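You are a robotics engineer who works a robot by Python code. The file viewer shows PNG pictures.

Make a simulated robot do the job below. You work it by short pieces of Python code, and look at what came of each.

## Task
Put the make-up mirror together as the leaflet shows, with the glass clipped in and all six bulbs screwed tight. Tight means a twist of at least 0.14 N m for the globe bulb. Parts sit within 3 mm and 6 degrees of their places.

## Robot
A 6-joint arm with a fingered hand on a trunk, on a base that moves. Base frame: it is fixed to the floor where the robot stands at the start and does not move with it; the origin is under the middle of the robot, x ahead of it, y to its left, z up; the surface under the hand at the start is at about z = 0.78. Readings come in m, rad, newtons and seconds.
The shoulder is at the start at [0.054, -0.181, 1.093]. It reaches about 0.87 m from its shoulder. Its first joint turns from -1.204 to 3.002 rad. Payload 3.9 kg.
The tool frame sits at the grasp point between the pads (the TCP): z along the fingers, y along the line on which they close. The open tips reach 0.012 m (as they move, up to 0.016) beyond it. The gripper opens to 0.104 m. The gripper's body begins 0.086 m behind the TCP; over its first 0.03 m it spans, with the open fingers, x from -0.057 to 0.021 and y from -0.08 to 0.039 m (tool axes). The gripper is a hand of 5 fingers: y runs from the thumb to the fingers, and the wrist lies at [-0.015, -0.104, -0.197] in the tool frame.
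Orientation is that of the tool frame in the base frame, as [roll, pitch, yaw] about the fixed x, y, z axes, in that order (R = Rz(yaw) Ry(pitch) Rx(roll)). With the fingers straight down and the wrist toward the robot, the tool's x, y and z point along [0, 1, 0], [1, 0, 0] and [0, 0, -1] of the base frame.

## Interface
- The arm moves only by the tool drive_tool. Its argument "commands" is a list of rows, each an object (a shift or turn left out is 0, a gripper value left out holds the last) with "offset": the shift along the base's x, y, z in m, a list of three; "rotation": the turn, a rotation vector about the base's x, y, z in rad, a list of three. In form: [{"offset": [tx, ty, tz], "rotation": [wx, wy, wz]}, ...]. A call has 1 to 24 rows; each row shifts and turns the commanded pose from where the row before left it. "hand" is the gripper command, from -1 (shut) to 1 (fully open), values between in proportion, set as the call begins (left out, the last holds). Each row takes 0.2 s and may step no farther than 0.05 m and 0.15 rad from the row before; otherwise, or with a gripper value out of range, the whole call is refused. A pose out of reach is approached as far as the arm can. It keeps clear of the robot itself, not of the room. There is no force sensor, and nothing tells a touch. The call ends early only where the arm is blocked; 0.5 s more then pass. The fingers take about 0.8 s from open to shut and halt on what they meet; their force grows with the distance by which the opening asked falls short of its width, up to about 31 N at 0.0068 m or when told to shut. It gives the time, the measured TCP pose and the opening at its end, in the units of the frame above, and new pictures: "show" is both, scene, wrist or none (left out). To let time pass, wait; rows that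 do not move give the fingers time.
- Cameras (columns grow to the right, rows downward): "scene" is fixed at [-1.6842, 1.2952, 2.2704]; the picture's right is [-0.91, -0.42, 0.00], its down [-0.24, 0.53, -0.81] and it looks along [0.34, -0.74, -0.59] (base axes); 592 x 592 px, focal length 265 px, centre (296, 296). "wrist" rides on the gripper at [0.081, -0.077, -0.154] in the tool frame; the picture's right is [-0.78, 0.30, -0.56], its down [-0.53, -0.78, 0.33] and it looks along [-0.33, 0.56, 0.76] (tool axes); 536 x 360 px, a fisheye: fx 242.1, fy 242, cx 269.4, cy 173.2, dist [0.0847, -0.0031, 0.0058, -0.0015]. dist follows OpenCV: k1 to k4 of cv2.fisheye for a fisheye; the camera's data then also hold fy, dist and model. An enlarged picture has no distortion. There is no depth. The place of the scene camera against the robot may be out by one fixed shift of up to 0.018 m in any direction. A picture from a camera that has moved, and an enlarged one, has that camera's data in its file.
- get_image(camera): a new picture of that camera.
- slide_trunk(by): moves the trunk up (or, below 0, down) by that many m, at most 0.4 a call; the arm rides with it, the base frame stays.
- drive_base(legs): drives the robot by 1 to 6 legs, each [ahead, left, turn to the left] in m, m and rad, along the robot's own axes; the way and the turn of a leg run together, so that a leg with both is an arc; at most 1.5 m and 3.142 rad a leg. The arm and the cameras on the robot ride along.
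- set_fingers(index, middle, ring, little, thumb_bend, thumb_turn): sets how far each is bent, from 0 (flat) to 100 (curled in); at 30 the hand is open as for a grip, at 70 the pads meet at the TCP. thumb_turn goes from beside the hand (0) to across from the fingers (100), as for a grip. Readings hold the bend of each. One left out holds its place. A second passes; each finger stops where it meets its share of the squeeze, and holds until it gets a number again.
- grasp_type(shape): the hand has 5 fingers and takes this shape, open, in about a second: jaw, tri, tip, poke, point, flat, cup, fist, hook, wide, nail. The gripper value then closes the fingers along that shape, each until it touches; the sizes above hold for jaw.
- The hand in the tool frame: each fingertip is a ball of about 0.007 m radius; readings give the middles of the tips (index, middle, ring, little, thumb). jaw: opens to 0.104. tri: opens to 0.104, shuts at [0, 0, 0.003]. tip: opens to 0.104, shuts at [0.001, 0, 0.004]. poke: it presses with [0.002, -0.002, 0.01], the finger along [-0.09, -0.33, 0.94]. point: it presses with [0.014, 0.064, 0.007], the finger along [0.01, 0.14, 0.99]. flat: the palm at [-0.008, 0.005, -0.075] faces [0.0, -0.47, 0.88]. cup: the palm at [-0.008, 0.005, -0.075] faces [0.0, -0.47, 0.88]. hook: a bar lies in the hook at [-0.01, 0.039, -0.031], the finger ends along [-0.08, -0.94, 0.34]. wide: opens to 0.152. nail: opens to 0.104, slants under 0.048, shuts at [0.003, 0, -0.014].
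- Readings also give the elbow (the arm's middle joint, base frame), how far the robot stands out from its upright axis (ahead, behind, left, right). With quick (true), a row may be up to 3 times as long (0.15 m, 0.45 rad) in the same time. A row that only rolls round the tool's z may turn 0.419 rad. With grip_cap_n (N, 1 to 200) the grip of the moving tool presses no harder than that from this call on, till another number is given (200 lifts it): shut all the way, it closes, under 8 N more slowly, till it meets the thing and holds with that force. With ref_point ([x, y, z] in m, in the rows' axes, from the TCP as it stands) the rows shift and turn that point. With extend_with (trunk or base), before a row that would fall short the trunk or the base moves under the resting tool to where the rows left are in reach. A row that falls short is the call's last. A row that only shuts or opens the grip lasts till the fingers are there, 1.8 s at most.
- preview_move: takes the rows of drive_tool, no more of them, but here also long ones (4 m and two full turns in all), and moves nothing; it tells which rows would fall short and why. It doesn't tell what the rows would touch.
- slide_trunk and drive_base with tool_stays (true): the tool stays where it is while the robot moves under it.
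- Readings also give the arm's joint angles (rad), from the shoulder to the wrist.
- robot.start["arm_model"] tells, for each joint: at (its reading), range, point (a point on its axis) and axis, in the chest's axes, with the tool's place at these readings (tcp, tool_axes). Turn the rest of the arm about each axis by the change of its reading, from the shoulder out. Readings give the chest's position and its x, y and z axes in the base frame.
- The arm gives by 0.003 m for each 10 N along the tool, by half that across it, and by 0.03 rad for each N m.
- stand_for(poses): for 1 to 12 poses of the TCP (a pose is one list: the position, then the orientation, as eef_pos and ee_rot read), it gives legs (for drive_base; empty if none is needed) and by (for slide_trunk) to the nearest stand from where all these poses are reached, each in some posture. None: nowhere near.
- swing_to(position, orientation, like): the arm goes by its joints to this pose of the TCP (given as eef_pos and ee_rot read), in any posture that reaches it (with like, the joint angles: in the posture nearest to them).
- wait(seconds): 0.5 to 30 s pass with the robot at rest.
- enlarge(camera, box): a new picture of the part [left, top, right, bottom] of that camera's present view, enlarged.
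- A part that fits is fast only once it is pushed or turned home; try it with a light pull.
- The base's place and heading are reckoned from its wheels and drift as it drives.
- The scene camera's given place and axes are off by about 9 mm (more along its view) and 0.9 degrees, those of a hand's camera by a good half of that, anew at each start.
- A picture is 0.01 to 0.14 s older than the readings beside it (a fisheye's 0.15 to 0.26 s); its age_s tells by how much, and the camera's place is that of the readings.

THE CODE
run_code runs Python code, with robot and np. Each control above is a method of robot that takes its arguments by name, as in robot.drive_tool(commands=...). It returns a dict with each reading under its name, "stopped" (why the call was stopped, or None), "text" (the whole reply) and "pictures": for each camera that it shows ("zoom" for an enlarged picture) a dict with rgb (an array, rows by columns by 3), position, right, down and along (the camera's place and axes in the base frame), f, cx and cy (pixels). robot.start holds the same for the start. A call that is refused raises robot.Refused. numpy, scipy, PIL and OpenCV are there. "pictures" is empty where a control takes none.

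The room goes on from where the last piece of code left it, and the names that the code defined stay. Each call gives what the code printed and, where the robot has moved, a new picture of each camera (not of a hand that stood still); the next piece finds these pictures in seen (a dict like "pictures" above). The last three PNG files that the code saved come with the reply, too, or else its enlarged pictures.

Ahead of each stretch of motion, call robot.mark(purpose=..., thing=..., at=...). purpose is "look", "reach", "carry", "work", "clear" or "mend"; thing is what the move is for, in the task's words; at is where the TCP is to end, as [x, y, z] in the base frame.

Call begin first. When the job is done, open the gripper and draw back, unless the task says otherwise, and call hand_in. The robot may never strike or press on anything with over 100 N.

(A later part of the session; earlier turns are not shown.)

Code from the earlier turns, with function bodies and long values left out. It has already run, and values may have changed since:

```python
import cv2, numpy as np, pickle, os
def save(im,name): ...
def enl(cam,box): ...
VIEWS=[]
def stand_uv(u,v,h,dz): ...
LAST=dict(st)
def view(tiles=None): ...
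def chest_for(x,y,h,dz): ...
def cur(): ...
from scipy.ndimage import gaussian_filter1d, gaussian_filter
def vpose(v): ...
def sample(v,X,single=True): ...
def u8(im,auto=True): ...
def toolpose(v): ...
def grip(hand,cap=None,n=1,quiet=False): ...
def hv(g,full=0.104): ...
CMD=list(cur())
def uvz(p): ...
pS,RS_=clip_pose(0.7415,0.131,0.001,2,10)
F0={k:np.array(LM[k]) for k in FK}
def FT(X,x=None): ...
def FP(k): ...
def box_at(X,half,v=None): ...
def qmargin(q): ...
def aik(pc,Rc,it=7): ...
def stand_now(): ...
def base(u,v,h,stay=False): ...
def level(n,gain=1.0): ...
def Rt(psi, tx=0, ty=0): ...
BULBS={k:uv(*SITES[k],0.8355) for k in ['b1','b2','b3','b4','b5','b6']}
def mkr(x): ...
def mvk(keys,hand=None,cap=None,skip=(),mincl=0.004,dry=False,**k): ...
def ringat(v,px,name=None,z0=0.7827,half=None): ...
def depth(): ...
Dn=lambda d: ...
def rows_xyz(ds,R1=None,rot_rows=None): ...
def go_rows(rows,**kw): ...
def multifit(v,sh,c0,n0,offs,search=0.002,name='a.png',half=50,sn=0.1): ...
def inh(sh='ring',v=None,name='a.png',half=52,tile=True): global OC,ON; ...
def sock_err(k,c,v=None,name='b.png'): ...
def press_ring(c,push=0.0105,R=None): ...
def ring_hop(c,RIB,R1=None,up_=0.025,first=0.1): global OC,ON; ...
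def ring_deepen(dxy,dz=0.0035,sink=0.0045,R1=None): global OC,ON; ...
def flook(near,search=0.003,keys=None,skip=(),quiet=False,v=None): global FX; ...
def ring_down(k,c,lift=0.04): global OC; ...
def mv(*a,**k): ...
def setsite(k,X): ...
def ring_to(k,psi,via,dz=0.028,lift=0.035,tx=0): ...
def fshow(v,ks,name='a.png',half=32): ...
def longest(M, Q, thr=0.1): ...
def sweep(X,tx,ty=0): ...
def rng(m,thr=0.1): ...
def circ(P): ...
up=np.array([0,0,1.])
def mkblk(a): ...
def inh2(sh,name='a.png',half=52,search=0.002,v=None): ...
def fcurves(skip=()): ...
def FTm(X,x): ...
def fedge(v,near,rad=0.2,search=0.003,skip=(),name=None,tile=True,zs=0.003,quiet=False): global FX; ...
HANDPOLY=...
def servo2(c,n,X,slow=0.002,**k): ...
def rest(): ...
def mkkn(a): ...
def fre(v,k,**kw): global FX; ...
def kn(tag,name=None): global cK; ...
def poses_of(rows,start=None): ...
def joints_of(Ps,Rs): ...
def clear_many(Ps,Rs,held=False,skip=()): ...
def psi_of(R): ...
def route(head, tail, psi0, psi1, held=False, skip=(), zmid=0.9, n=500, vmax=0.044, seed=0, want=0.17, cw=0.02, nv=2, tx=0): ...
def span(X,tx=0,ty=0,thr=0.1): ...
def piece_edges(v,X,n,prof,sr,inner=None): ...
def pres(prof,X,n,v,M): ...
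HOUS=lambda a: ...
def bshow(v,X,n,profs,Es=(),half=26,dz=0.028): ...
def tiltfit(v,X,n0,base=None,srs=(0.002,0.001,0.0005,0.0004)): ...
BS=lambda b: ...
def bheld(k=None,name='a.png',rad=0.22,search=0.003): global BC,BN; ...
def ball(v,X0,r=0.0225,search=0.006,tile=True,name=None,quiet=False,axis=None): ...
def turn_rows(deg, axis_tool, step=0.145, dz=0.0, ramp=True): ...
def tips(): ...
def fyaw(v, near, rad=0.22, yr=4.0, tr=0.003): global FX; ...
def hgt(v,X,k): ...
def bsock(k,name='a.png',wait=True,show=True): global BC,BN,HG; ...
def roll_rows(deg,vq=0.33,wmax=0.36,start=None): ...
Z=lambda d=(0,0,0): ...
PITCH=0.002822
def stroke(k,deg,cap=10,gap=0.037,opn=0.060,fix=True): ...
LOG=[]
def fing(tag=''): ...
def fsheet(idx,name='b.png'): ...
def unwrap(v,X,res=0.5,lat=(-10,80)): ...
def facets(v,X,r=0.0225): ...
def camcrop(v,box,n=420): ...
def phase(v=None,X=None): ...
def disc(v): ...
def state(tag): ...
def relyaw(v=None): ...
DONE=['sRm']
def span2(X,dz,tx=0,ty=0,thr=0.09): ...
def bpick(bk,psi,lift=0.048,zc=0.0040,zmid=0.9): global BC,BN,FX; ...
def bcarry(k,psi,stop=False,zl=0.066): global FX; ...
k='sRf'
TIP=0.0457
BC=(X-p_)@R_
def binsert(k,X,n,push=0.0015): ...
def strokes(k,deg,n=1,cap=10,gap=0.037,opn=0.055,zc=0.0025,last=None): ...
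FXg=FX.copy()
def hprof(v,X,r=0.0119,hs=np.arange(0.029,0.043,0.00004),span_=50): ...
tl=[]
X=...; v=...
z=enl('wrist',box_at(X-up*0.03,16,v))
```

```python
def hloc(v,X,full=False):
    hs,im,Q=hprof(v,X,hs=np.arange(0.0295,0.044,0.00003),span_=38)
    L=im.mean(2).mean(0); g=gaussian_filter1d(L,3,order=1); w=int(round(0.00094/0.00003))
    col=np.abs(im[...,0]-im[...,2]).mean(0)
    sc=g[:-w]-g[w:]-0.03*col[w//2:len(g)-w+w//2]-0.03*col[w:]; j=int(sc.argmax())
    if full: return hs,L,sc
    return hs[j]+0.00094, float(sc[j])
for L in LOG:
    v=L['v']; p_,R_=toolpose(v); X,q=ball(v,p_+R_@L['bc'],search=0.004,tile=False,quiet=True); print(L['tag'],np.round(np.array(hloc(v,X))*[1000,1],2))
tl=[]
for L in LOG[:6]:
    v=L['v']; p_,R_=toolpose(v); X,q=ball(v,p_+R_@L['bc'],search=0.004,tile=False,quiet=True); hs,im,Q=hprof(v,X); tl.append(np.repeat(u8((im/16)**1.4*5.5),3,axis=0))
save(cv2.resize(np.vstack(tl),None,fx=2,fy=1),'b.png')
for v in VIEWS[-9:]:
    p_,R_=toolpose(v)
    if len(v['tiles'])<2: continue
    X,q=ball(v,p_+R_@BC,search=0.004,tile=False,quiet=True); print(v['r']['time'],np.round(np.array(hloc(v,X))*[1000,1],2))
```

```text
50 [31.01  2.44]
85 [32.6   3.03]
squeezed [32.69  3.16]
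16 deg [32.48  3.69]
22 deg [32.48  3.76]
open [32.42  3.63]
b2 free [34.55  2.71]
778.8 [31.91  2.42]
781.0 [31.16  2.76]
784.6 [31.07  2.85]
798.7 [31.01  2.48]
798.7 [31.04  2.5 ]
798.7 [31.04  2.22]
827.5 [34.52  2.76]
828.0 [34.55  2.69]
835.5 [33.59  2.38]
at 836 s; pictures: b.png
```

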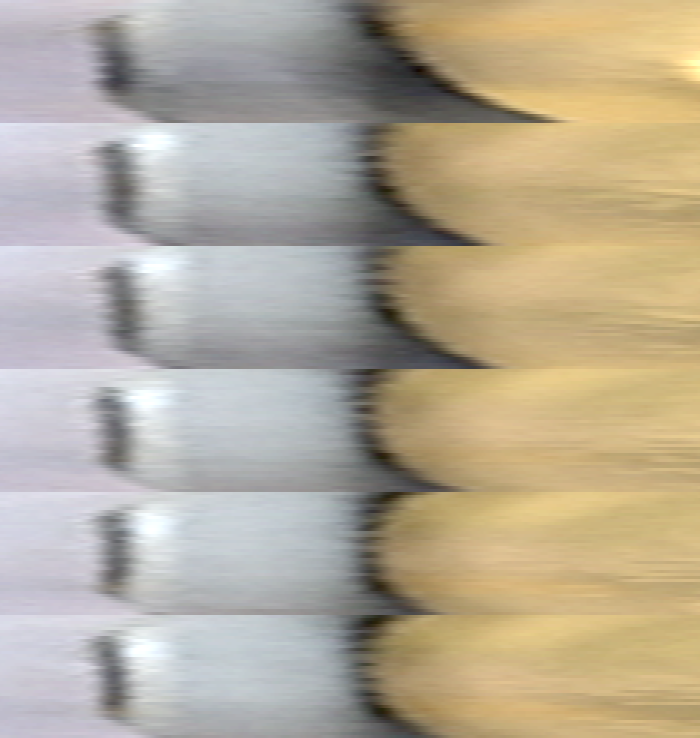

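```python
def hloc(v,X,prior=None,tol=0.004):
    hs,im,Q=hprof(v,X,hs=np.arange(0.0295,0.044,0.00003),span_=38)
    L=im.mean(2).mean(0); g=gaussian_filter1d(L,3,order=1); w=int(round(0.00094/0.00003))
    col=np.abs(im[...,0]-im[...,2]).mean(0)
    sc=g[:-w]-g[w:]-0.03*col[w//2:len(g)-w+w//2]-0.03*col[w:]; h=hs[:-w]+0.00094; sc[h<0.0320]=-9
    if prior is not None: sc[np.abs(h-prior)>tol]=-9
    j=int(sc.argmax()); return h[j],float(sc[j])
def bloc(k,name='a.png',wait=True,prior=None,tol=0.004):
    global BC,HG
    if wait: rest()
    v=view(); p_,R_=toolpose(v); X,q=ball(v,p_+R_@BC,search=0.005,quiet=True); BC=(X-p_)@R_
    v['tiles'].append(enl('wrist',box_at(X-up*0.032,20,v))); HG,s=hloc(v,X,prior,tol)
    print('  t',LAST['time'],'psi %.2f (cmd %.2f) height %.2f (score %.1f)'%(psi_of(R_),psi_of(CMD[1]),HG*1000,s),'centre',(uvz(X-FP(k))*1000).round(1),'q %.2f in tool'%q,(BC*1000).round(1),'gap',LAST['finger_gap'])
    if name:
        hs,im,Q=hprof(v,X); st=cv2.resize(u8((im/16)**1.4*5.5),(536,90)); x=int((HG-hs[0])/(hs[-1]-hs[0])*536); cv2.line(st,(x,0),(x,20),(255,0,0),1)
        save(np.vstack([u8(enl('wrist',box_at(X-up*0.012,48,v))['rgb'].astype(float)**0.7*5.5),st]),name)
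    return X
def turn(k,back,fwd,cap=10,gap=0.037,opn=0.055,dzb=0.0):
    feed=PITCH*fwd/360
    go_rows(Z([0,0,0.0002])+roll_rows(back,vq=0.35,wmax=0.4)+Z([0,0,dzb-0.0002]),hand=hv(opn),skip=(k,))
    go_rows(Z([0,0,-feed*0.6])+roll_rows(-fwd,vq=0.33,wmax=0.36),hand=hv(gap),grip_cap_n=cap,skip=(k,))
FX=FXg.copy(); HG=0.03359
turn(k,80,80,dzb=-0.0003); turn(k,80,62,dzb=-0.0002); X=bloc(k,prior=0.0327,tol=0.001)
```

```text
chk n 8 margin 0.15@0 dq 0.29 clear 0.031 sRm@8
  t 838.8 tcp [ 0.8039 -0.433   0.8557] gap 0.0552  defl uvz mm [-1.6 -0.9 -0.4] rot [-0.0038  0.0047  0.0036]
  chk n 7 margin 0.15@7 dq 0.29 clear 0.030 sRm@1
  t 841.5 tcp [ 0.8044 -0.4331  0.8554] gap 0.0366  defl uvz mm [-1.1 -1.  -0.3] rot [-0.0019  0.0018 -0.0011]
  chk n 8 margin 0.15@0 dq 0.29 clear 0.030 sRm@8
  t 844.1 tcp [ 0.804  -0.4328  0.8557] gap 0.0548  defl uvz mm [-1.4 -0.7  0.2] rot [-0.0048  0.0048 -0.0024]
  chk n 6 margin 0.31@6 dq 0.29 clear 0.030 sRm@1
  t 846.6 tcp [ 0.8062 -0.4337  0.8567] gap 0.0381  defl uvz mm [ 0.7 -1.5  1.5] rot [-0.0028  0.002   0.0037]
  t 847.1 psi -63.69 (cmd -64.00) height 32.54 (score 2.9) centre [ 0.4 -0.3 34.5] q 0.79 in tool [-2.1 -0.6  2.6] gap 0.0374
at 847 s; pictures: scene, wrist, a.png
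```

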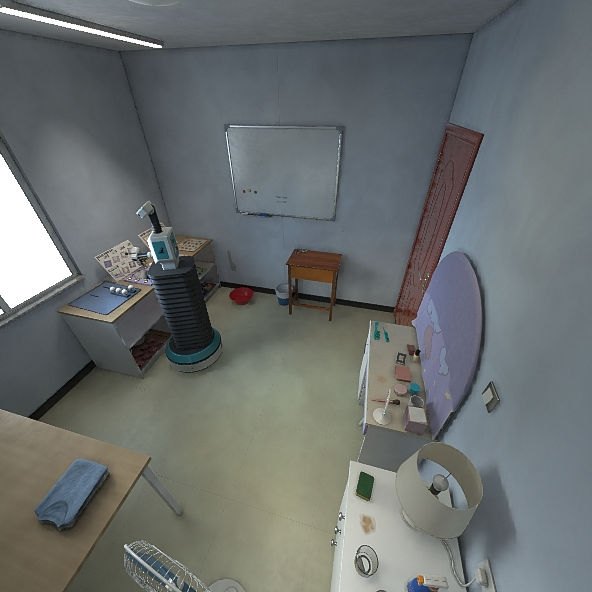

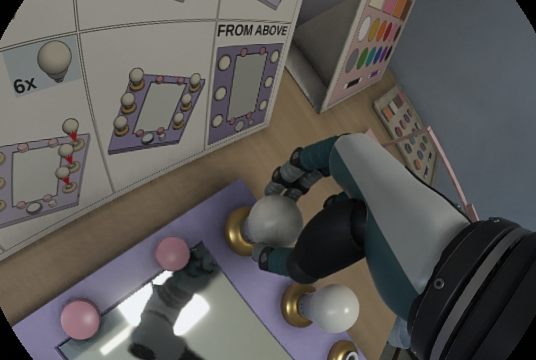

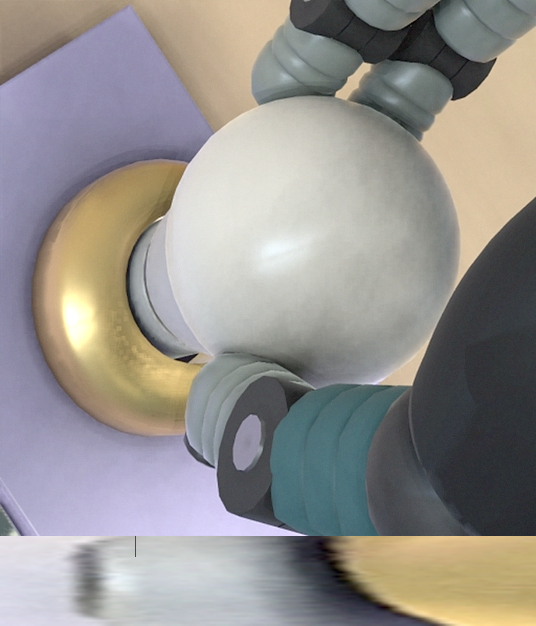

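```python
def st2(tag):
    global FX
    X=bloc(k,prior=0.0325,tol=0.0008); v=VIEWS[-1]; v['tiles'].append(enl('wrist',[244,236,292,284])); fing(tag)
    FX=FXg.copy(); fyaw(v,FP(k),yr=1.0,tr=0.002); fedge(v,FP(k),rad=0.26,skip=('k1','k2',k)+tuple(DONE),search=0.0012,zs=0.0018,quiet=True); ry=relyaw(v)
    print('   ',tag,'phase',phase(),'disc',disc(v),'relyaw %.2f'%ry[0],ry[1].round(1),'frame',(uvz(FX[:3])*1000).round(1),np.degrees(FX[5]).round(2),tips()); FX=FXg.copy()
v=VIEWS[-1]; print(phase(v))
grip(hv(0.030),20,quiet=True); go_rows(roll_rows(-16,wmax=0.1),skip=(k,)); st2('b2 16')
```

```text
(4.19, 0.021)
  chk n 4 margin 0.17@4 dq 0.08 clear 0.041 sRm@4
  t 849.2 tcp [ 0.8062 -0.4338  0.8556] gap 0.0336  defl uvz mm [ 0.7 -1.7  0.4] rot [0.0014 0.0013 0.006 ]
  t 849.7 psi -79.64 (cmd -80.00) height 32.60 (score 3.4) centre [-0.1  0.5 33. ] q 0.81 in tool [-2.4 -0.4  2.6] gap 0.0336
    b2 16 phase (2.82, 0.016) disc [265.72 256.97] relyaw -77.66 [-0.2 -1.4 32.6] frame [-18.9 -26.6   2.2] -1.98 [[10.6, 23.1, 4.1], [-7.3, 26.1, 3.9], [-1.4, -26.8, 2.6]]
at 850 s; pictures: scene, wrist, a.png
```

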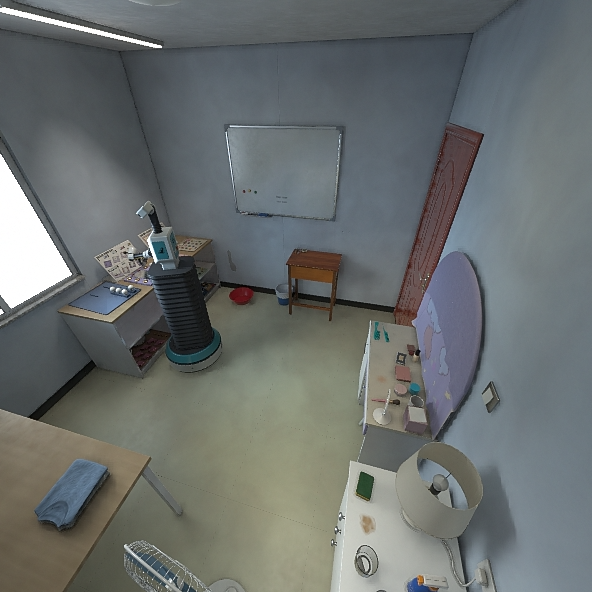

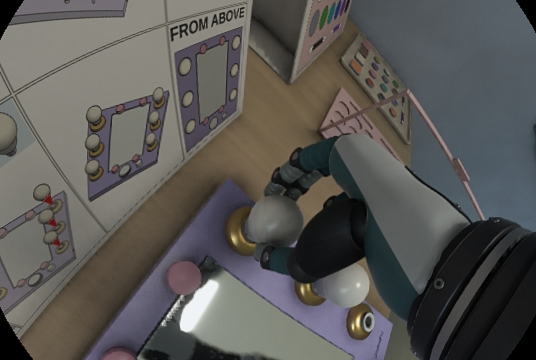

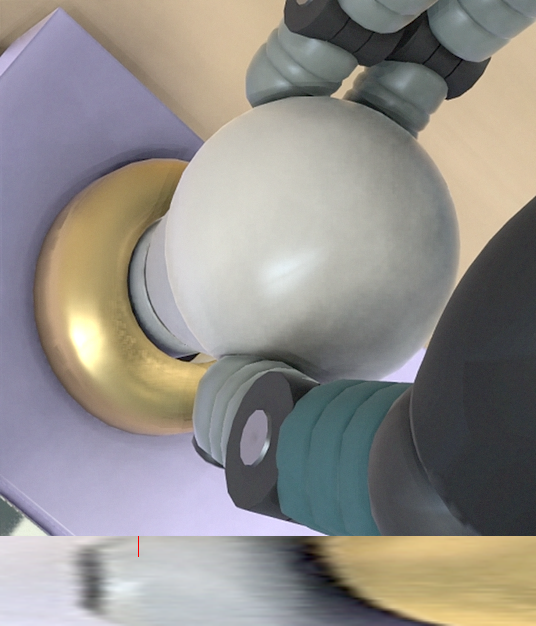

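```python
BC_=BC.copy()
for L in LOG:
    BC=L['bc'].copy(); print(L['tag'],phase(L['v']),'%.2f'%(L['psi']-L['cmd']), L['v']['r'].get('joint_angles'))
BC=BC_
print([kk for kk in LAST.keys()])
```

```text
50 (4.62, 0.023) -0.17 None
85 (4.3, 0.023) 0.11 None
squeezed (3.93, 0.027) 0.11 None
16 deg (4.57, 0.021) 0.52 None
22 deg (3.75, 0.023) 0.79 None
open (4.04, 0.017) 0.05 None
b2 free (-3.6, 0.02) -0.01 None
b2 16 (2.82, 0.016) 0.34 None
['stopped', 'text', 'time', 'eef_pos', 'ee_rot', 'finger_gap', 'shape', 'bend', 'fingertips', 'joint angles', 'elbow', 'trunk travel left (down, up)', 'robot x, y, heading', 'stands out', 'chest position', 'chest axes']
at 850 s; pictures: none, as the robot has not moved
```

```python
go_rows(roll_rows(-3.5,wmax=0.06),skip=(k,)); st2('b2 19.5'); vA=VIEWS[-1]
```

```text
chk n 2 margin 0.12@2 dq 0.04 clear 0.039 sRm@2
  t 850.3 tcp [ 0.8063 -0.4341  0.8555] gap 0.0335  defl uvz mm [ 0.9 -2.   0.3] rot [-0.0015 -0.0012  0.0081]
  t 850.8 psi -82.87 (cmd -83.50) height 32.54 (score 3.2) centre [-0.1 -0.  32.9] q 0.77 in tool [-2.6 -0.5  2.7] gap 0.0334
    b2 19.5 phase (-1.16, 0.021) disc [265.16 257.07] relyaw -80.81 [ 3.4 -0.  35.6] frame [-22.2 -28.6  -0.7] -2.06 [[8.7, 23.1, 4.4], [-9.6, 24.4, 4.2], [0.2, -26.9, 2.9]]
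at 851 s; pictures: scene, wrist, a.png
```

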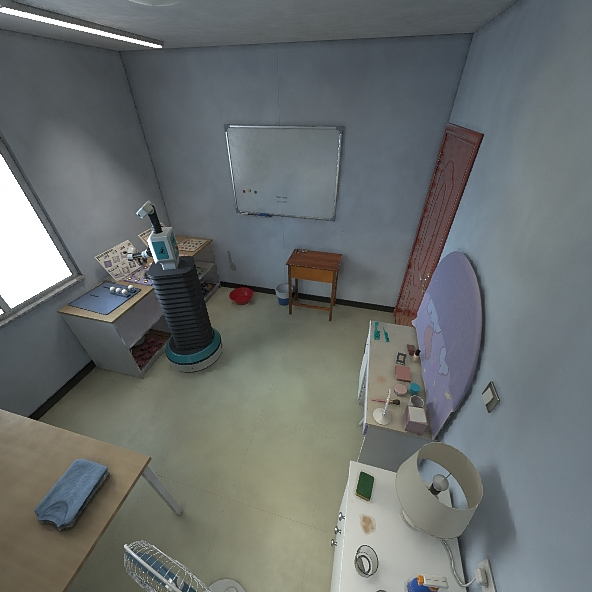

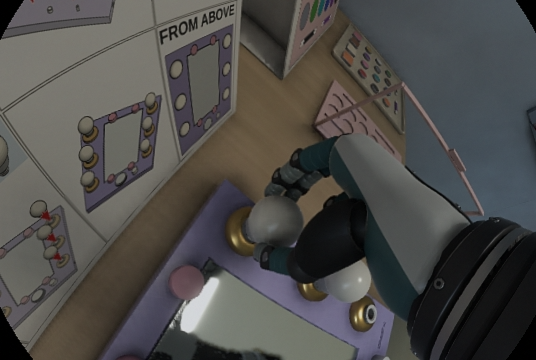

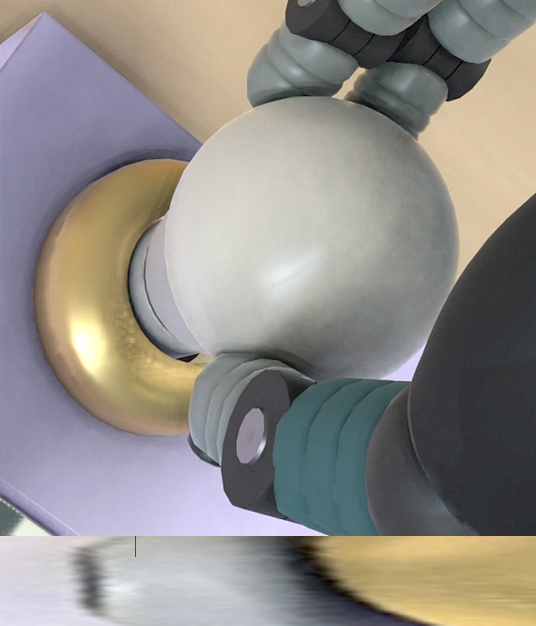

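```python
robot.mark(purpose='clear',thing='bulb',at=[float(x) for x in CMD[0]])
grip(hv(0.056),quiet=True); st2('b2 open'); vB=VIEWS[-1]
def relrot(vA,vB):
    # turn of the camera between two plain pictures, from far and near features outside the hand
    a=cv2.cvtColor(u8(vA['cam']['rgb'].astype(float)**0.7*5.5),cv2.COLOR_RGB2GRAY); b=cv2.cvtColor(u8(vB['cam']['rgb'].astype(float)**0.7*5.5),cv2.COLOR_RGB2GRAY)
    m=np.full(a.shape,255,np.uint8); cv2.fillPoly(m,[HANDPOLY.astype(np.int32)],0); m=cv2.erode(m,np.ones((25,25),np.uint8)); cv2.circle(m,(274,220),45,0,-1); yy,xx=np.mgrid[:360,:536]; m[np.hypot(xx-269,yy-173)>275]=0
    p0=cv2.goodFeaturesToTrack(a,400,0.02,5,mask=m); p1,s,e=cv2.calcOpticalFlowPyrLK(a,b,p0,None,winSize=(15,15),maxLevel=2); ok=s.ravel()==1; p0=p0[ok].reshape(-1,2)+0.5; p1=p1[ok].reshape(-1,2)+0.5
    return p0,p1
p0,p1=relrot(vA,vB); print(len(p0),np.median(p1-p0,axis=0))
print([n_ for n_ in ['ray','rays','unproj','backproj','pix2ray'] if n_ in globals()])
```

```text
t 853.2 psi -83.30 (cmd -83.50) height 32.63 (score 3.3) centre [-0.7  0.9 32.4] q 0.89 in tool [-1.1  0.   2.5] gap 0.0567
    b2 open phase (-0.98, 0.018) disc [261.54 267.12] relyaw -81.33 [ 1.6 -0.3 34.3] frame [-22.5 -27.2  -0.7] -1.96 [[9.3, 35.8, 3.9], [-8.9, 35.8, 4.6], [0.0, -36.5, 2.7]]
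298 [-1.3111 -1.4352]
['ray']
at 853 s; pictures: scene, wrist, a.png
```

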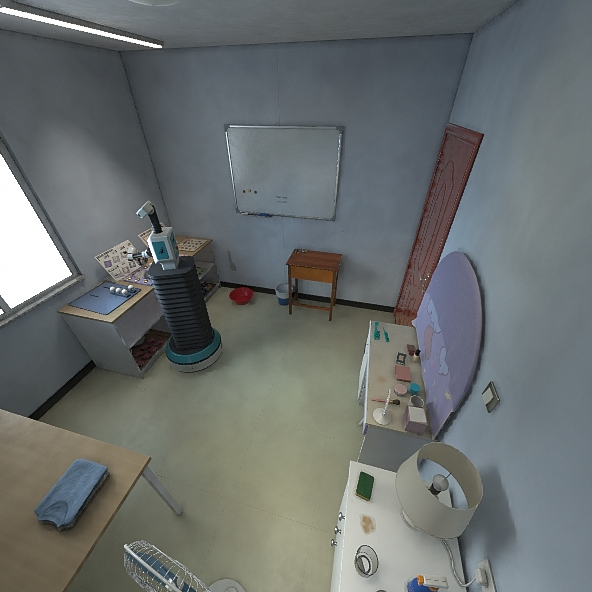

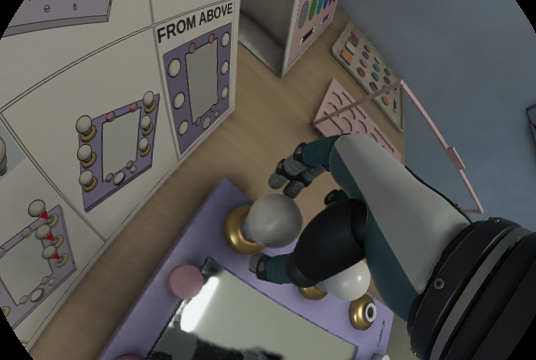

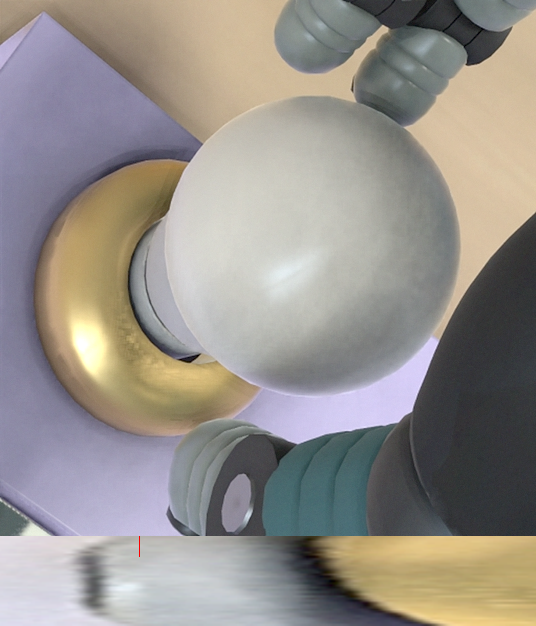

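```python
DONE.append(k); BULBS[k]=F0[k]+[0,0,0.0325]
print(DONE,{kk:uvz(vv).round(3) for kk,vv in BULBS.items()})
print({kk:uvz(FP(kk)).round(3) for kk in ['sRn','sLf','sLm','sLn']})
```

```text
['sRm', 'sRf'] {'b1': array([0.798, 0.053, 0.834]), 'b2': array([0.728, 0.056, 0.834]), 'b3': array([0.658, 0.059, 0.834]), 'b6': array([ 0.654, -0.016,  0.834]), 'sRm': array([ 0.732, -0.403,  0.854]), 'sRf': array([ 0.829, -0.403,  0.854])}
{'sRn': array([ 0.608, -0.429,  0.82 ]), 'sLf': array([ 0.812, -0.208,  0.82 ]), 'sLm': array([ 0.714, -0.205,  0.82 ]), 'sLn': array([ 0.616, -0.201,  0.82 ])}
at 853 s; pictures: none, as the robot has not moved
```

```python
def span3(X,st,dz,thr=0.11):
    ps=np.arange(-180,181,5.); Rs=RS_; cp,cR=chest_for(*stand_uv(*st,dz)); q,o,el=aik((np.tile(X,(len(ps),1))-cp)@cR,cR.T@Rs); m=np.where(o,qmargin(q),-1); i=np.where(m>thr)[0]
    if not len(i): return (0,0,0)
    br=np.where((np.diff(i)>1)|(np.abs(q[i[1:]]-q[i[:-1]]).max(1)>0.25))[0]+1; a=max(np.split(i,br),key=len); return (int(ps[a[-1]]),int(ps[a[0]]),int(ps[a[-1]]-ps[a[0]]))
RS_=np.array([Rt(p) for p in np.arange(-180,181,5.)])
print(stand_now())
for dz in [0.254,0.247,0.22,0.19,0.16,0.12,0.08]:
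    print(dz,[ (kk,span3(FP(kk)+[0,0,0.037],(0.156,-0.060,24.7),dz)) for kk in ['sRn','sLf','sLm','sLn']])
res=[]
for u_ in [0.10,0.13,0.156,0.18]:
    for v_ in [-0.25,-0.2,-0.15,-0.1,-0.06,0.0]:
        for h_ in [0,12,24.7,37,50]:
            for dz in [0.247,0.2]:
                s=[span3(FP(kk)+[0,0,0.037],(u_,v_,h_),dz) for kk in ['sRn','sLf','sLm','sLn']]; b=[span3(FT(BULBS[kk])+[0,0,0.003],(u_,v_,h_),dz)[2] for kk in ['b1','b2','b3','b6']]
                res.append((s[0][2],u_,v_,h_,dz,s,b))
res.sort(key=lambda r:-r[0])
for r in [r for r in res if r[6][3]>=20][:12]: print(r)
print()
for r in [r for r in res if min(r[6])>=20][:12]: print(r)
```

```text
[ 0.1643 -0.0293  0.62    0.247 ]
0.254 [('sRn', (-5, -105, 100)), ('sLf', (75, -75, 150)), ('sLm', (140, -110, 250)), ('sLn', (130, -15, 145))]
0.247 [('sRn', (-15, -100, 85)), ('sLf', (75, -75, 150)), ('sLm', (145, -105, 250)), ('sLn', (130, -15, 145))]
0.22 [('sRn', (-40, -95, 55)), ('sLf', (85, -85, 170)), ('sLm', (125, -95, 220)), ('sLn', (130, -20, 150))]
0.19 [('sRn', (140, 110, 30)), ('sLf', (90, -90, 180)), ('sLm', (115, -85, 200)), ('sLn', (125, -20, 145))]
0.16 [('sRn', (140, 125, 15)), ('sLf', (95, -100, 195)), ('sLm', (115, -75, 190)), ('sLn', (125, -20, 145))]
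0.12 [('sRn', (150, 150, 0)), ('sLf', (110, -90, 200)), ('sLm', (110, -60, 170)), ('sLn', (30, -25, 55))]
0.08 [('sRn', (0, 0, 0)), ('sLf', (100, -70, 170)), ('sLm', (110, -40, 150)), ('sLn', (130, 105, 25))]
(245, 0.13, 0.0, 12, 0.247, [(90, -155, 245), (35, -40, 75), (90, -100, 190), (115, -10, 125)], [15, 25, 25, 75])
(240, 0.1, -0.06, 12, 0.247, [(95, -145, 240), (0, 0, 0), (80, -75, 155), (125, 10, 115)], [0, 0, 0, 35])
(240, 0.13, -0.06, 12, 0.247, [(120, -120, 240), (40, -35, 75), (95, -15, 110), (115, 20, 95)], [0, 5, 0, 35])
(235, 0.1, -0.1, 24.7, 0.247, [(130, -105, 235), (45, -35, 80), (100, -95, 195), (125, -5, 130)], [0, 35, 35, 75])
(235, 0.156, 0.0, 12, 0.247, [(110, -125, 235), (50, -60, 110), (105, -115, 220), (115, -10, 125)], [25, 30, 25, 70])
(230, 0.18, 0.0, 12, 0.247, [(115, -115, 230), (65, -70, 135), (125, -40, 165), (115, -5, 120)], [25, 30, 0, 50])
(225, 0.1, -0.2, 24.7, 0.247, [(130, -95, 225), (40, -15, 55), (100, -10, 110), (130, 40, 90)], [0, 0, 0, 25])
(225, 0.1, -0.15, 24.7, 0.247, [(130, -95, 225), (45, -25, 70), (105, -80, 185), (130, 20, 110)], [0, 10, 15, 50])
(225, 0.13, -0.15, 24.7, 0.247, [(135, -90, 225), (65, -45, 110), (120, -20, 140), (125, 30, 95)], [0, 15, 15, 50])
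(225, 0.156, -0.06, 12, 0.247, [(115, -110, 225), (55, -50, 105), (110, -5, 115), (110, 25, 85)], [0, 5, 0, 40])
(220, 0.13, -0.2, 24.7, 0.247, [(130, -90, 220), (65, -35, 100), (120, 10, 110), (125, 50, 75)], [0, 0, 0, 25])
(215, 0.1, -0.06, 12, 0.2, [(105, -110, 215), (30, -30, 60), (90, -90, 180), (105, 10, 95)], [0, 5, 10, 50])

(235, 0.156, 0.0, 12, 0.247, [(110, -125, 235), (50, -60, 110), (105, -115, 220), (115, -10, 125)], [25, 30, 25, 70])
(215, 0.13, 0.0, 12, 0.2, [(105, -110, 215), (50, -55, 105), (105, -110, 215), (105, -15, 120)], [30, 35, 40, 55])
(210, 0.1, 0.0, 12, 0.2, [(85, -125, 210), (25, -35, 60), (85, -95, 180), (105, -30, 135)], [20, 30, 40, 80])
(125, 0.1, 0.0, 24.7, 0.247, [(-10, -135, 125), (40, -50, 90), (95, -105, 200), (130, -95, 225)], [65, 85, 90, 130])
(105, 0.13, -0.1, 24.7, 0.247, [(10, -95, 105), (65, -55, 120), (120, -110, 230), (125, 0, 125)], [45, 35, 35, 85])
(105, 0.13, -0.06, 24.7, 0.247, [(0, -105, 105), (60, -60, 120), (120, -120, 240), (130, -25, 155)], [75, 55, 60, 110])
(100, 0.156, -0.1, 24.7, 0.247, [(5, -95, 100), (80, -70, 150), (145, -110, 255), (125, 5, 120)], [40, 40, 35, 70])
(95, 0.13, 0.0, 24.7, 0.247, [(-25, -120, 95), (55, -65, 120), (110, -125, 235), (130, -90, 220)], [105, 80, 95, 105])
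(85, 0.156, -0.06, 24.7, 0.247, [(-15, -100, 85), (75, -75, 150), (145, -105, 250), (130, -15, 145)], [55, 60, 65, 75])
(85, 0.18, -0.1, 24.7, 0.247, [(-5, -90, 85), (90, -85, 175), (130, -20, 150), (130, 10, 120)], [40, 40, 25, 50])
(80, 0.13, 0.0, 37, 0.247, [(165, 85, 80), (70, -90, 160), (140, -95, 235), (25, -75, 100)], [150, 220, 125, 165])
(80, 0.156, 0.0, 24.7, 0.247, [(-40, -120, 80), (70, -80, 150), (135, -110, 245), (135, -85, 220)], [105, 85, 75, 95])
at 853 s; pictures: none, as the robot has not moved
```

```python
ps=np.arange(30,-131,-10.)
for dz in [0.247,0.253]:
  for hz in [0.060,0.042,0.035]:
    X=FP('sRn')+[0,0,hz]; s=list(stand_now()); s[3]=dz; cp,cR=chest_for(*s); Rs=np.array([Rt(p) for p in ps]); q,o,el=aik((np.tile(X,(len(ps),1))-cp)@cR,cR.T@Rs); print(dz,hz,np.where(o,qmargin(q),-1).round(2))
print(ps); print(q.round(2)); print([j['range'] for j in robot.start['arm_model']['joints']] if 'joints' in robot.start['arm_model'] else robot.start['arm_model'])
print(span(FT(BULBS['b6'])+[0,0,0.003]),span(FT(BULBS['b6'])+[0,0,0.06]))
```

```text
0.247 0.06 [-1.   -1.   -1.   -1.   -1.   -1.   -1.    0.3   0.46  0.56  0.41  0.29  0.18  0.08  0.   -0.07 -0.12]
0.247 0.042 [-1.   -1.   -1.   -1.   -1.    0.17  0.34  0.46  0.57  0.58  0.45  0.33  0.22  0.13  0.05 -0.02 -0.07]
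0.247 0.035 [-1.   -1.   -1.   -1.    0.12  0.27  0.39  0.49  0.59  0.6   0.46  0.34  0.24  0.15  0.07 -0.   -0.05]
0.253 0.06 [-1.   -1.   -1.   -1.   -1.   -1.   -1.    0.38  0.51  0.56  0.42  0.3   0.19  0.1   0.02 -0.05 -0.11]
0.253 0.042 [-1.   -1.   -1.   -1.   -1.    0.26  0.38  0.49  0.59  0.59  0.46  0.34  0.24  0.14  0.06 -0.   -0.06]
0.253 0.035 [-0.17 -1.   -1.    0.1   0.22  0.32  0.42  0.52  0.61  0.61  0.48  0.36  0.26  0.16  0.08  0.02 -0.04]
[  30.   20.   10.    0.  -10.  -20.  -30.  -40.  -50.  -60.  -70.  -80.  -90. -100. -110. -120. -130.]
[[-1.    1.62  0.    1.46 -2.7  -0.18 -2.04]
 [-1.13  1.64  0.    1.42 -1.97 -0.21 -2.59]
 [-1.13  1.52  0.    1.48 -1.31 -0.2   3.06]
 [-1.03  1.29  0.    1.67 -0.36 -0.35  2.  ]
 [-0.93  1.18  0.    1.76 -0.1  -0.55  1.76]
 [-0.83  1.07  0.    1.81 -0.   -0.74  1.69]
 [-0.73  0.98  0.    1.84  0.03 -0.93  1.68]
 [-0.64  0.89  0.    1.84  0.04 -1.1   1.7 ]
 [-0.54  0.81  0.    1.83  0.04 -1.25  1.74]
 [-0.45  0.74  0.    1.81  0.03 -1.4   1.79]
 [-0.37  0.69  0.    1.77  0.02 -1.53  1.86]
 [-0.29  0.65  0.    1.73  0.03 -1.65  1.95]
 [-0.21  0.62  0.    1.67  0.04 -1.75  2.05]
 [-0.14  0.6   0.    1.61  0.07 -1.84  2.15]
 [-0.08  0.59  0.    1.55  0.12 -1.92  2.27]
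 [-0.01  0.59  0.    1.49  0.18 -1.99  2.41]
 [ 0.04  0.6   0.    1.42  0.26 -2.04  2.55]]
{'at': [1.09956, -0.30404, 0.0, 1.73765, -0.32428, -2.01394, -0.05533], 'range': [[-1.15192, 2.96706], [-0.40143, 2.56563], [0.0, 0.0], [0.03491, 2.51327], [-2.86234, 2.86234], [-2.00713, 2.00713], [-3.00197, 3.00197]], 'point': [[0.0369, -0.1102, 0.0008], [0.0369, -0.1798, 0.0009], [0.1214, -0.1502, -0.0419], [0.3321, -0.081, -0.1152], [0.3889, -0.0769, -0.0312], [0.4492, -0.1486, 0.1625], [0.4893, -0.1487, 0.1249]], 'axis': [[-0.0002, -1.0, 0.0013], [-0.4517, -0.0011, -0.8922], [0.0, 0.0, 0.0], [0.2668, -0.9544, -0.1339], [0.304, -0.0485, 0.9514], [-0.0385, -0.9985, -0.0386], [0.7297, -0.0017, -0.6838]], 'slides': [False, False, False, False, False, False, False], 'tcp': [0.5859, -0.134, -0.014], 'tool_axes': [[0.0007, 1.0, -0.0017], [0.9852, -0.0004, 0.1712], [0.1712, -0.0018, -0.9852]]}
[(135, 55)] [(120, 55)]
at 853 s; pictures: none, as the robot has not moved
```

```python
for h_ in [17,15,13,12,10]:
    print(h_,[span3(FP('sRn')+[0,0,hz],(0.156,-0.060,h_),0.247) for hz in [0.075,0.06,0.042,0.035]])
X=FT(BULBS['b6'])
for p in range(55,136,10):
    print(p,(clear_many((X+[0,0,0.003])[None],Rt(p)[None],False,('b6',))*1000).round(0), joints_of(np.array([X+[0,0,0.003],X+[0,0,0.056],X+[0,0,0.07]]),np.array([Rt(p)]*3))[1].round(2))
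```

```text
17 [(-5, -90, 85), (10, -95, 105), (120, -105, 225), (125, -105, 230)]
15 [(15, -95, 110), (115, -100, 215), (120, -105, 225), (120, -110, 230)]
13 [(110, -95, 205), (115, -100, 215), (115, -110, 225), (115, -110, 225)]
12 [(110, -95, 205), (110, -100, 210), (115, -110, 225), (115, -110, 225)]
10 [(105, -100, 205), (110, -105, 215), (110, -110, 220), (115, -115, 230)]
55 [8.] [0.1  0.12 0.13]
65 [8.] [0.19 0.22 0.23]
75 [8.] [0.26 0.3  0.31]
85 [8.] [0.32 0.36 0.38]
95 [8.] [0.37 0.35 0.32]
105 [8.] [0.38 0.26 0.23]
115 [8.] [0.29 0.17 0.14]
125 [8.] [0.2  0.08 0.05]
135 [8.] [ 0.13 -0.01 -0.04]
at 853 s; pictures: none, as the robot has not moved
```

```python
FX=FXg.copy(); BC=np.array([0,0,0.003])
X,n,q=bpick('b6',64,zc=0.003)
```

```text
route n 24 margin 0.12 dq 0.15 clear [-10  -9   1  16  17  17  20  24  31  39  48  58  60  60  60  60  60  60  60  60  60  36  24  16  13] [([0.781, -0.308, 0.93], 11), ([0.681, -0.117, 0.901], 49)]
  chk n 24 margin 0.12@0 dq 0.15 clear 0.013 b6@24
  t 859.0 tcp [ 0.6408 -0.044   0.8765] gap 0.0579  defl uvz mm [-1.9 -2.4  1.2] rot [ 0.0023 -0.0011 -0.0033]
  ball [ 0.6424 -0.0412  0.8353] q 0.99 rms 0.04
  chk n 5 margin 0.16@5 dq 0.03 clear 0.010 b3@5
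  t 860.8 tcp [ 0.6417 -0.0394  0.8376] gap 0.0579  defl uvz mm [ 0.1 -1.7  0.5] rot [ 0.0032 -0.0016 -0.0033]
  ball [ 0.6415 -0.0402  0.8354] q 0.96 rms 0.04
  before closing [ 0.1 -0.3  3.4]
  globe [ 0.6419 -0.0403  0.8368] q 0.86 in tool [-0.4 -0.2  2. ] lean uv [-0.2  0.3] 29 gap 0.0377
at 862 s; pictures: scene, wrist, a.png
```

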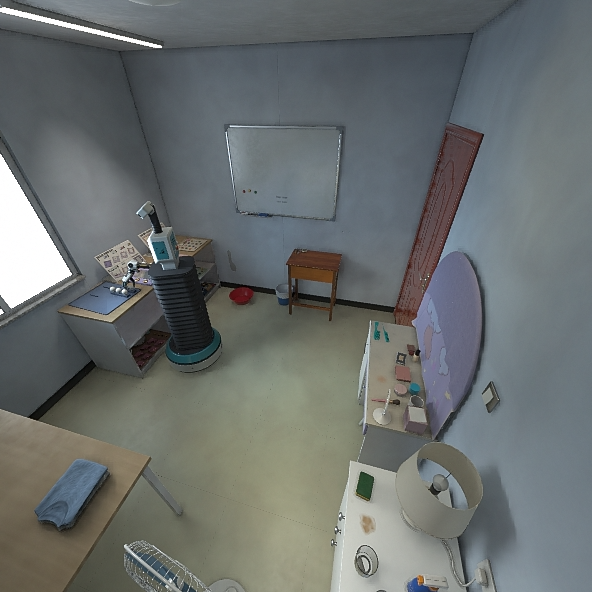

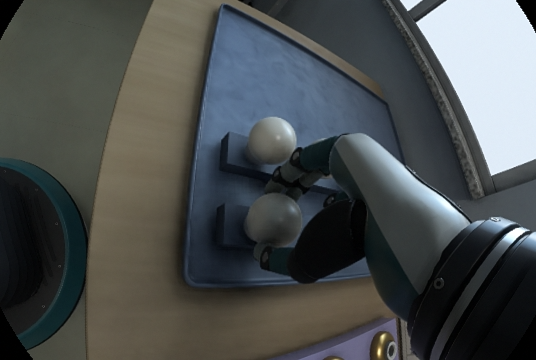

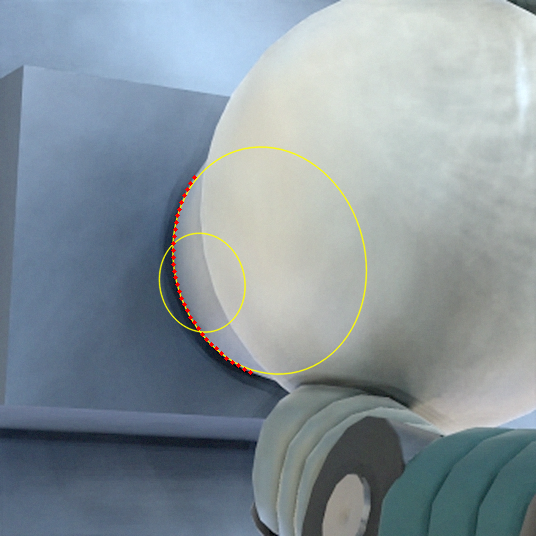

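```python
k='sRn'
robot.mark(purpose='carry',thing='bulb',at=[float(x) for x in FP(k)+[0,0,0.04]])
mvk([(CMD[0]+[0,0,0.022],CMD[1],0.009),(CMD[0]+[0,0,0.068],CMD[1],0.022)],sm=0.4)
v=view(); p_,R_=toolpose(v); X,q=ball(v,p_+R_@BC,search=0.004); print(((X-p_)@R_*1000).round(1))
assert q>0.5 and ((X-p_)@R_)[2]<0.0045
base(0.156,-0.060,13.0); print(psi_of(CMD[1]), stand_now())
```

```text
chk n 6 margin 0.16@0 dq 0.06 clear 0.010 b3@0
  t 864.0 tcp [ 0.6396 -0.0414  0.9062] gap 0.0379  defl uvz mm [-2.  -3.6  1.1] rot [ 0.0023 -0.0034 -0.0033]
  ball [ 0.64   -0.041   0.9018] q 0.84 rms 0.06
[-0.2 -0.7  2.4]
  t 865.4 base [ 0.16   -0.0562] 12.86 tcp [ 0.6338 -0.1383  0.9052] None
52.00784396139055 [ 0.1677 -0.0252  0.413   0.247 ]
at 865 s; pictures: scene, wrist, 3332_zoom.png
```

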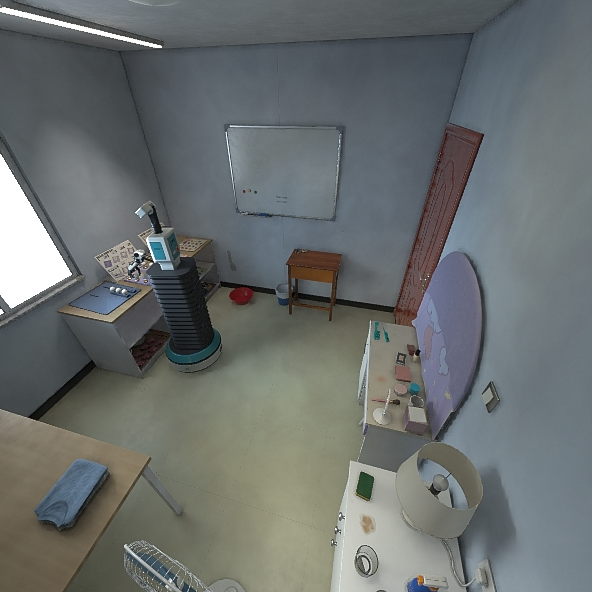

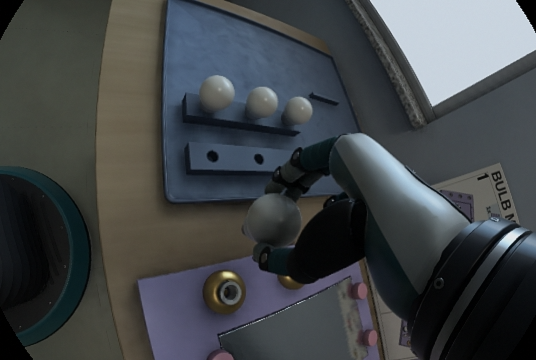

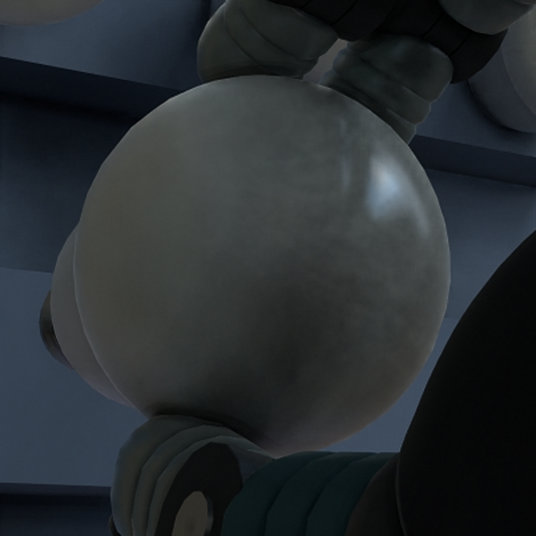

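```python
v=view(); FX=FXg.copy(); print(fyaw(v,FP('sLn'),rad=0.3,yr=1.5,tr=0.008))
fedge(v,FP('sLn'),rad=0.3,skip=('k1','k2')+tuple(DONE),search=0.002,zs=0.0018,name='b.png')
print([(hz,span(FP(k)+[0,0,hz])) for hz in [0.08,0.06,0.042,0.035]])
```

```text
(np.float64(-0.17999999999999972), array([0.002 , 0.003 , 0.0015]))
frame {'sLn': '46/48', 'pfl': '30/30', 'pfr': '30/30', 'pnl': '8/8', 'oFLoNL': '17/32', 'oNLoNR': '15/15', 'oFRoFL': '18/27'} shift [-20.5 -26.9  -0.1] rot [-0.1  -0.02 -2.11] sd mm [0.06 0.04 0.16]
[(0.08, [(115, -95)]), (0.06, [(115, -100)]), (0.042, [(115, -110)]), (0.035, [(120, -110)])]
at 865 s; pictures: b.png
```

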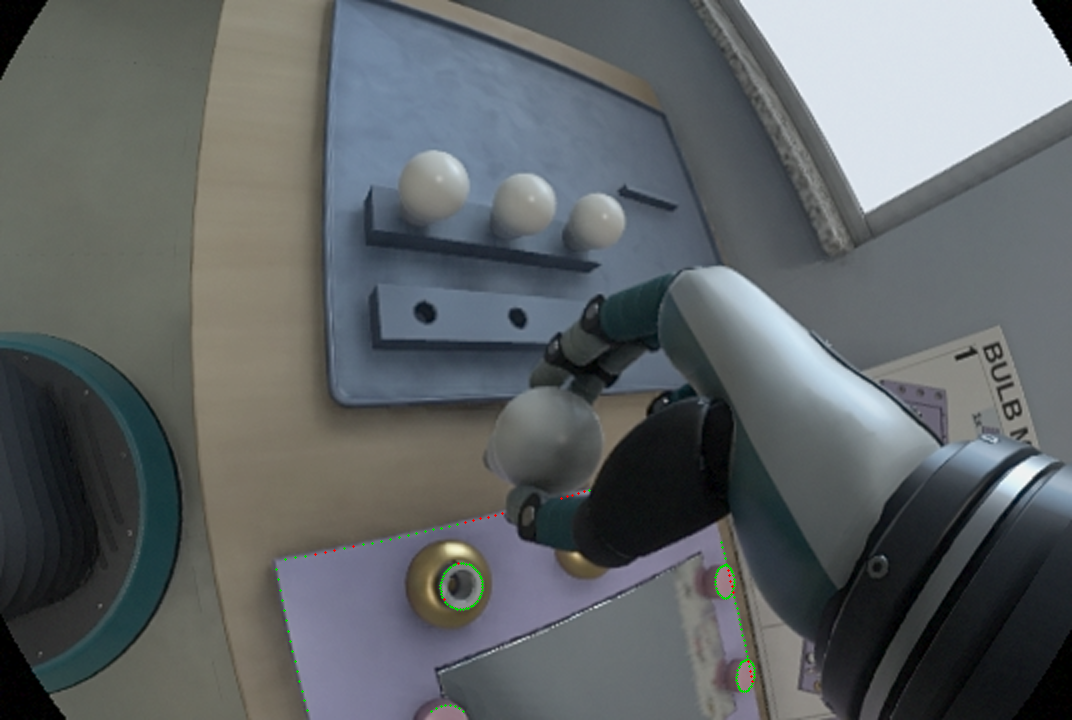

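```python
FXg=FX.copy()
def bcarry2(k,psi,head=[]):
    R=Rt(psi); G=FP(k)+[0,0,TIP+0.012]-R@BC
    keys=route(head,[(G+[0,0,0.010],R),(G,R,0.007)],psi_of(CMD[1]),psi,held=True,zmid=0.905,cw=0.02,vmax=0.04)
    mvk(keys,vmax=0.04); rest(); return bheld(k)
X,n,q=bcarry2(k,108)
```

```text
route n 10 margin 0.21 dq 0.23 clear [39 37 33 29 28 27 26 25 23 17 14] [([0.631, -0.235, 0.895], 71), ([0.619, -0.331, 0.893], 89)]
  chk n 10 margin 0.21@0 dq 0.23 clear 0.061 sRm@10
  t 867.6 tcp [ 0.6101 -0.4273  0.8816] gap 0.0384  defl uvz mm [ 1.3 -0.8  0.8] rot [-0.0004  0.003   0.0009]
  globe [ 0.6093 -0.4274  0.8787] q 0.85 in tool [-0.2 -0.7  2.6] lean uv [0.1 0.7] 30 gap 0.0384
frame {'sLn': '7/7', 'pfr': '4/4', 'pnl': '19/19', 'pnr': '26/26', 'oNLoNR': '45/46', 'oNRoFR': '47/56'} shift [-22.  -27.7   0.1] rot [-0.14 -0.02 -2.16] sd mm [0.07 0.08 0.22]
  tip to socket [ 1.52 -0.72 11.59] centre [ 1.57 -0.14 57.29]
at 868 s; pictures: scene, wrist, a.png
```

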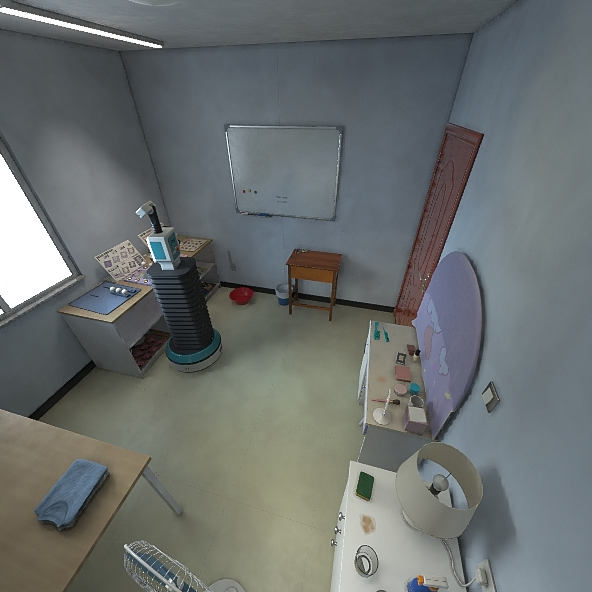

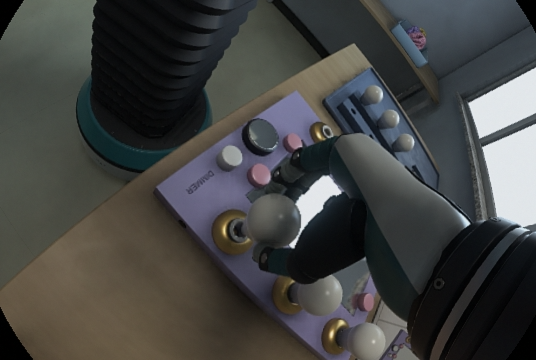

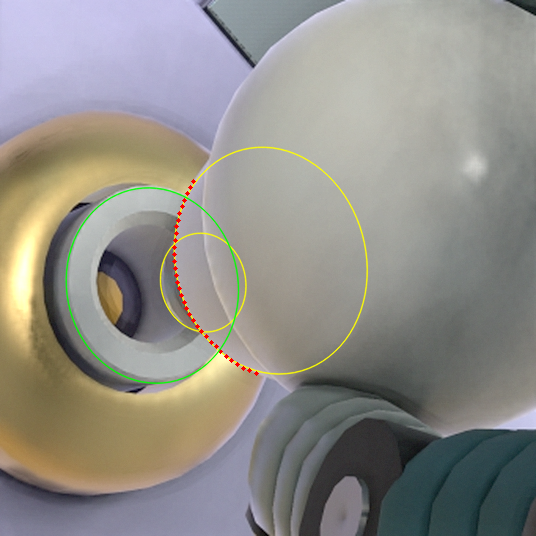

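```python
FXg=FX.copy()
def binsert2(k,X,n,push=0.0015):
    robot.mark(purpose='work',thing='bulb',at=[float(x) for x in FP(k)+[0,0,0.035]])
    lean=np.degrees(np.arccos(n[2])); R1=level(n)@CMD[1] if lean>2.5 else CMD[1]; mid=X if lean>2.5 else X-n*TIP*0.6
    d=(FP(k)-mid)*[1,1,0]+[0,0,FP(k)[2]+0.04045-push-X[2]]
    mvk([(CMD[0]+d*[1,1,0.3],R1,0.005),(CMD[0]+d,R1,0.0045)],sm=0.35); return bloc(k,prior=0.0405,tol=0.003)
X=binsert2(k,X,n)
```

```text
chk n 6 margin 0.21@0 dq 0.01 clear 0.049 sRm@6
  t 869.7 tcp [ 0.6069 -0.4271  0.8642] gap 0.0385  defl uvz mm [-0.4 -1.1  1.7] rot [-0.0001  0.0021  0.0009]
  t 870.2 psi 107.97 (cmd 108.00) height 40.91 (score 1.1) centre [-0.4 -0.7 40.9] q 0.81 in tool [-0.1 -1.   1.6] gap 0.0385
at 870 s; pictures: scene, wrist, a.png
```

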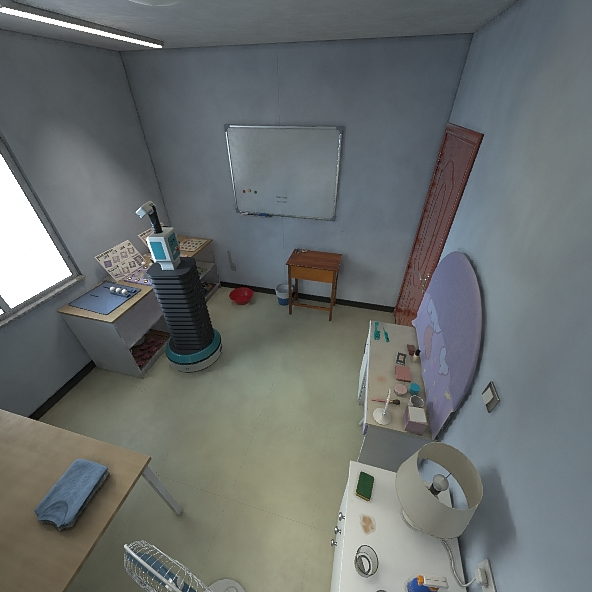

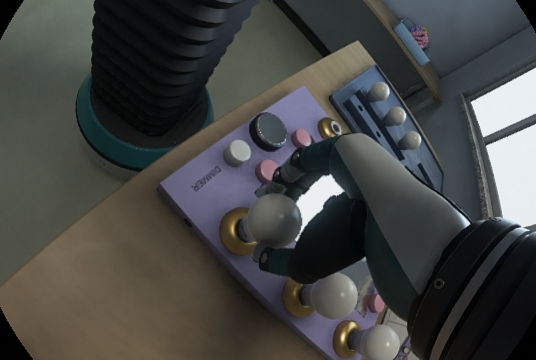

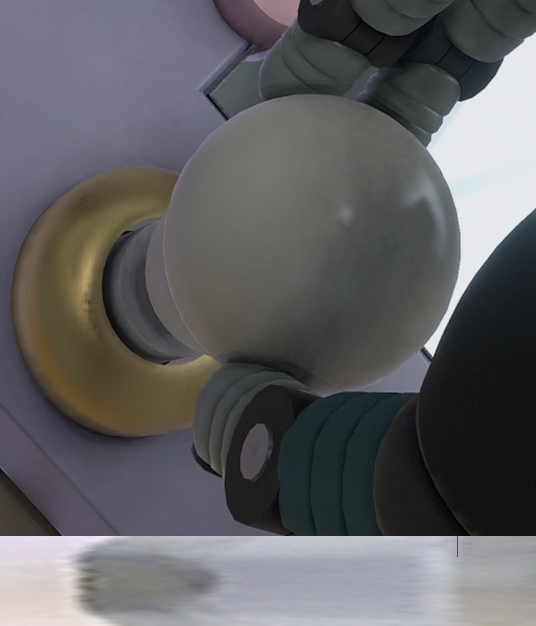

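```python
def feedroll(deg,dz,**kw):
    rows=roll_rows(deg,**kw)
    for r in rows: r['offset'][2]=dz/len(rows)
    return rows
go_rows(feedroll(-212,-0.0008,vq=0.28,wmax=0.3),skip=(k,)); X=bloc(k,prior=0.0398,tol=0.002)
```

```text
chk n 17 margin 0.15@17 dq 0.27 clear 0.031 sRm@9
  t 874.1 tcp [ 0.6075 -0.4269  0.8625] gap 0.0368  defl uvz mm [ 0.1 -0.9  0.8] rot [-0.0028 -0.0003 -0.0022]
  t 874.6 psi -103.78 (cmd -104.00) height 39.26 (score 2.9) centre [-1.6 -1.5 39.2] q 0.83 in tool [ 0.5 -0.5  2.6] gap 0.0382
at 875 s; pictures: scene, wrist, a.png
```

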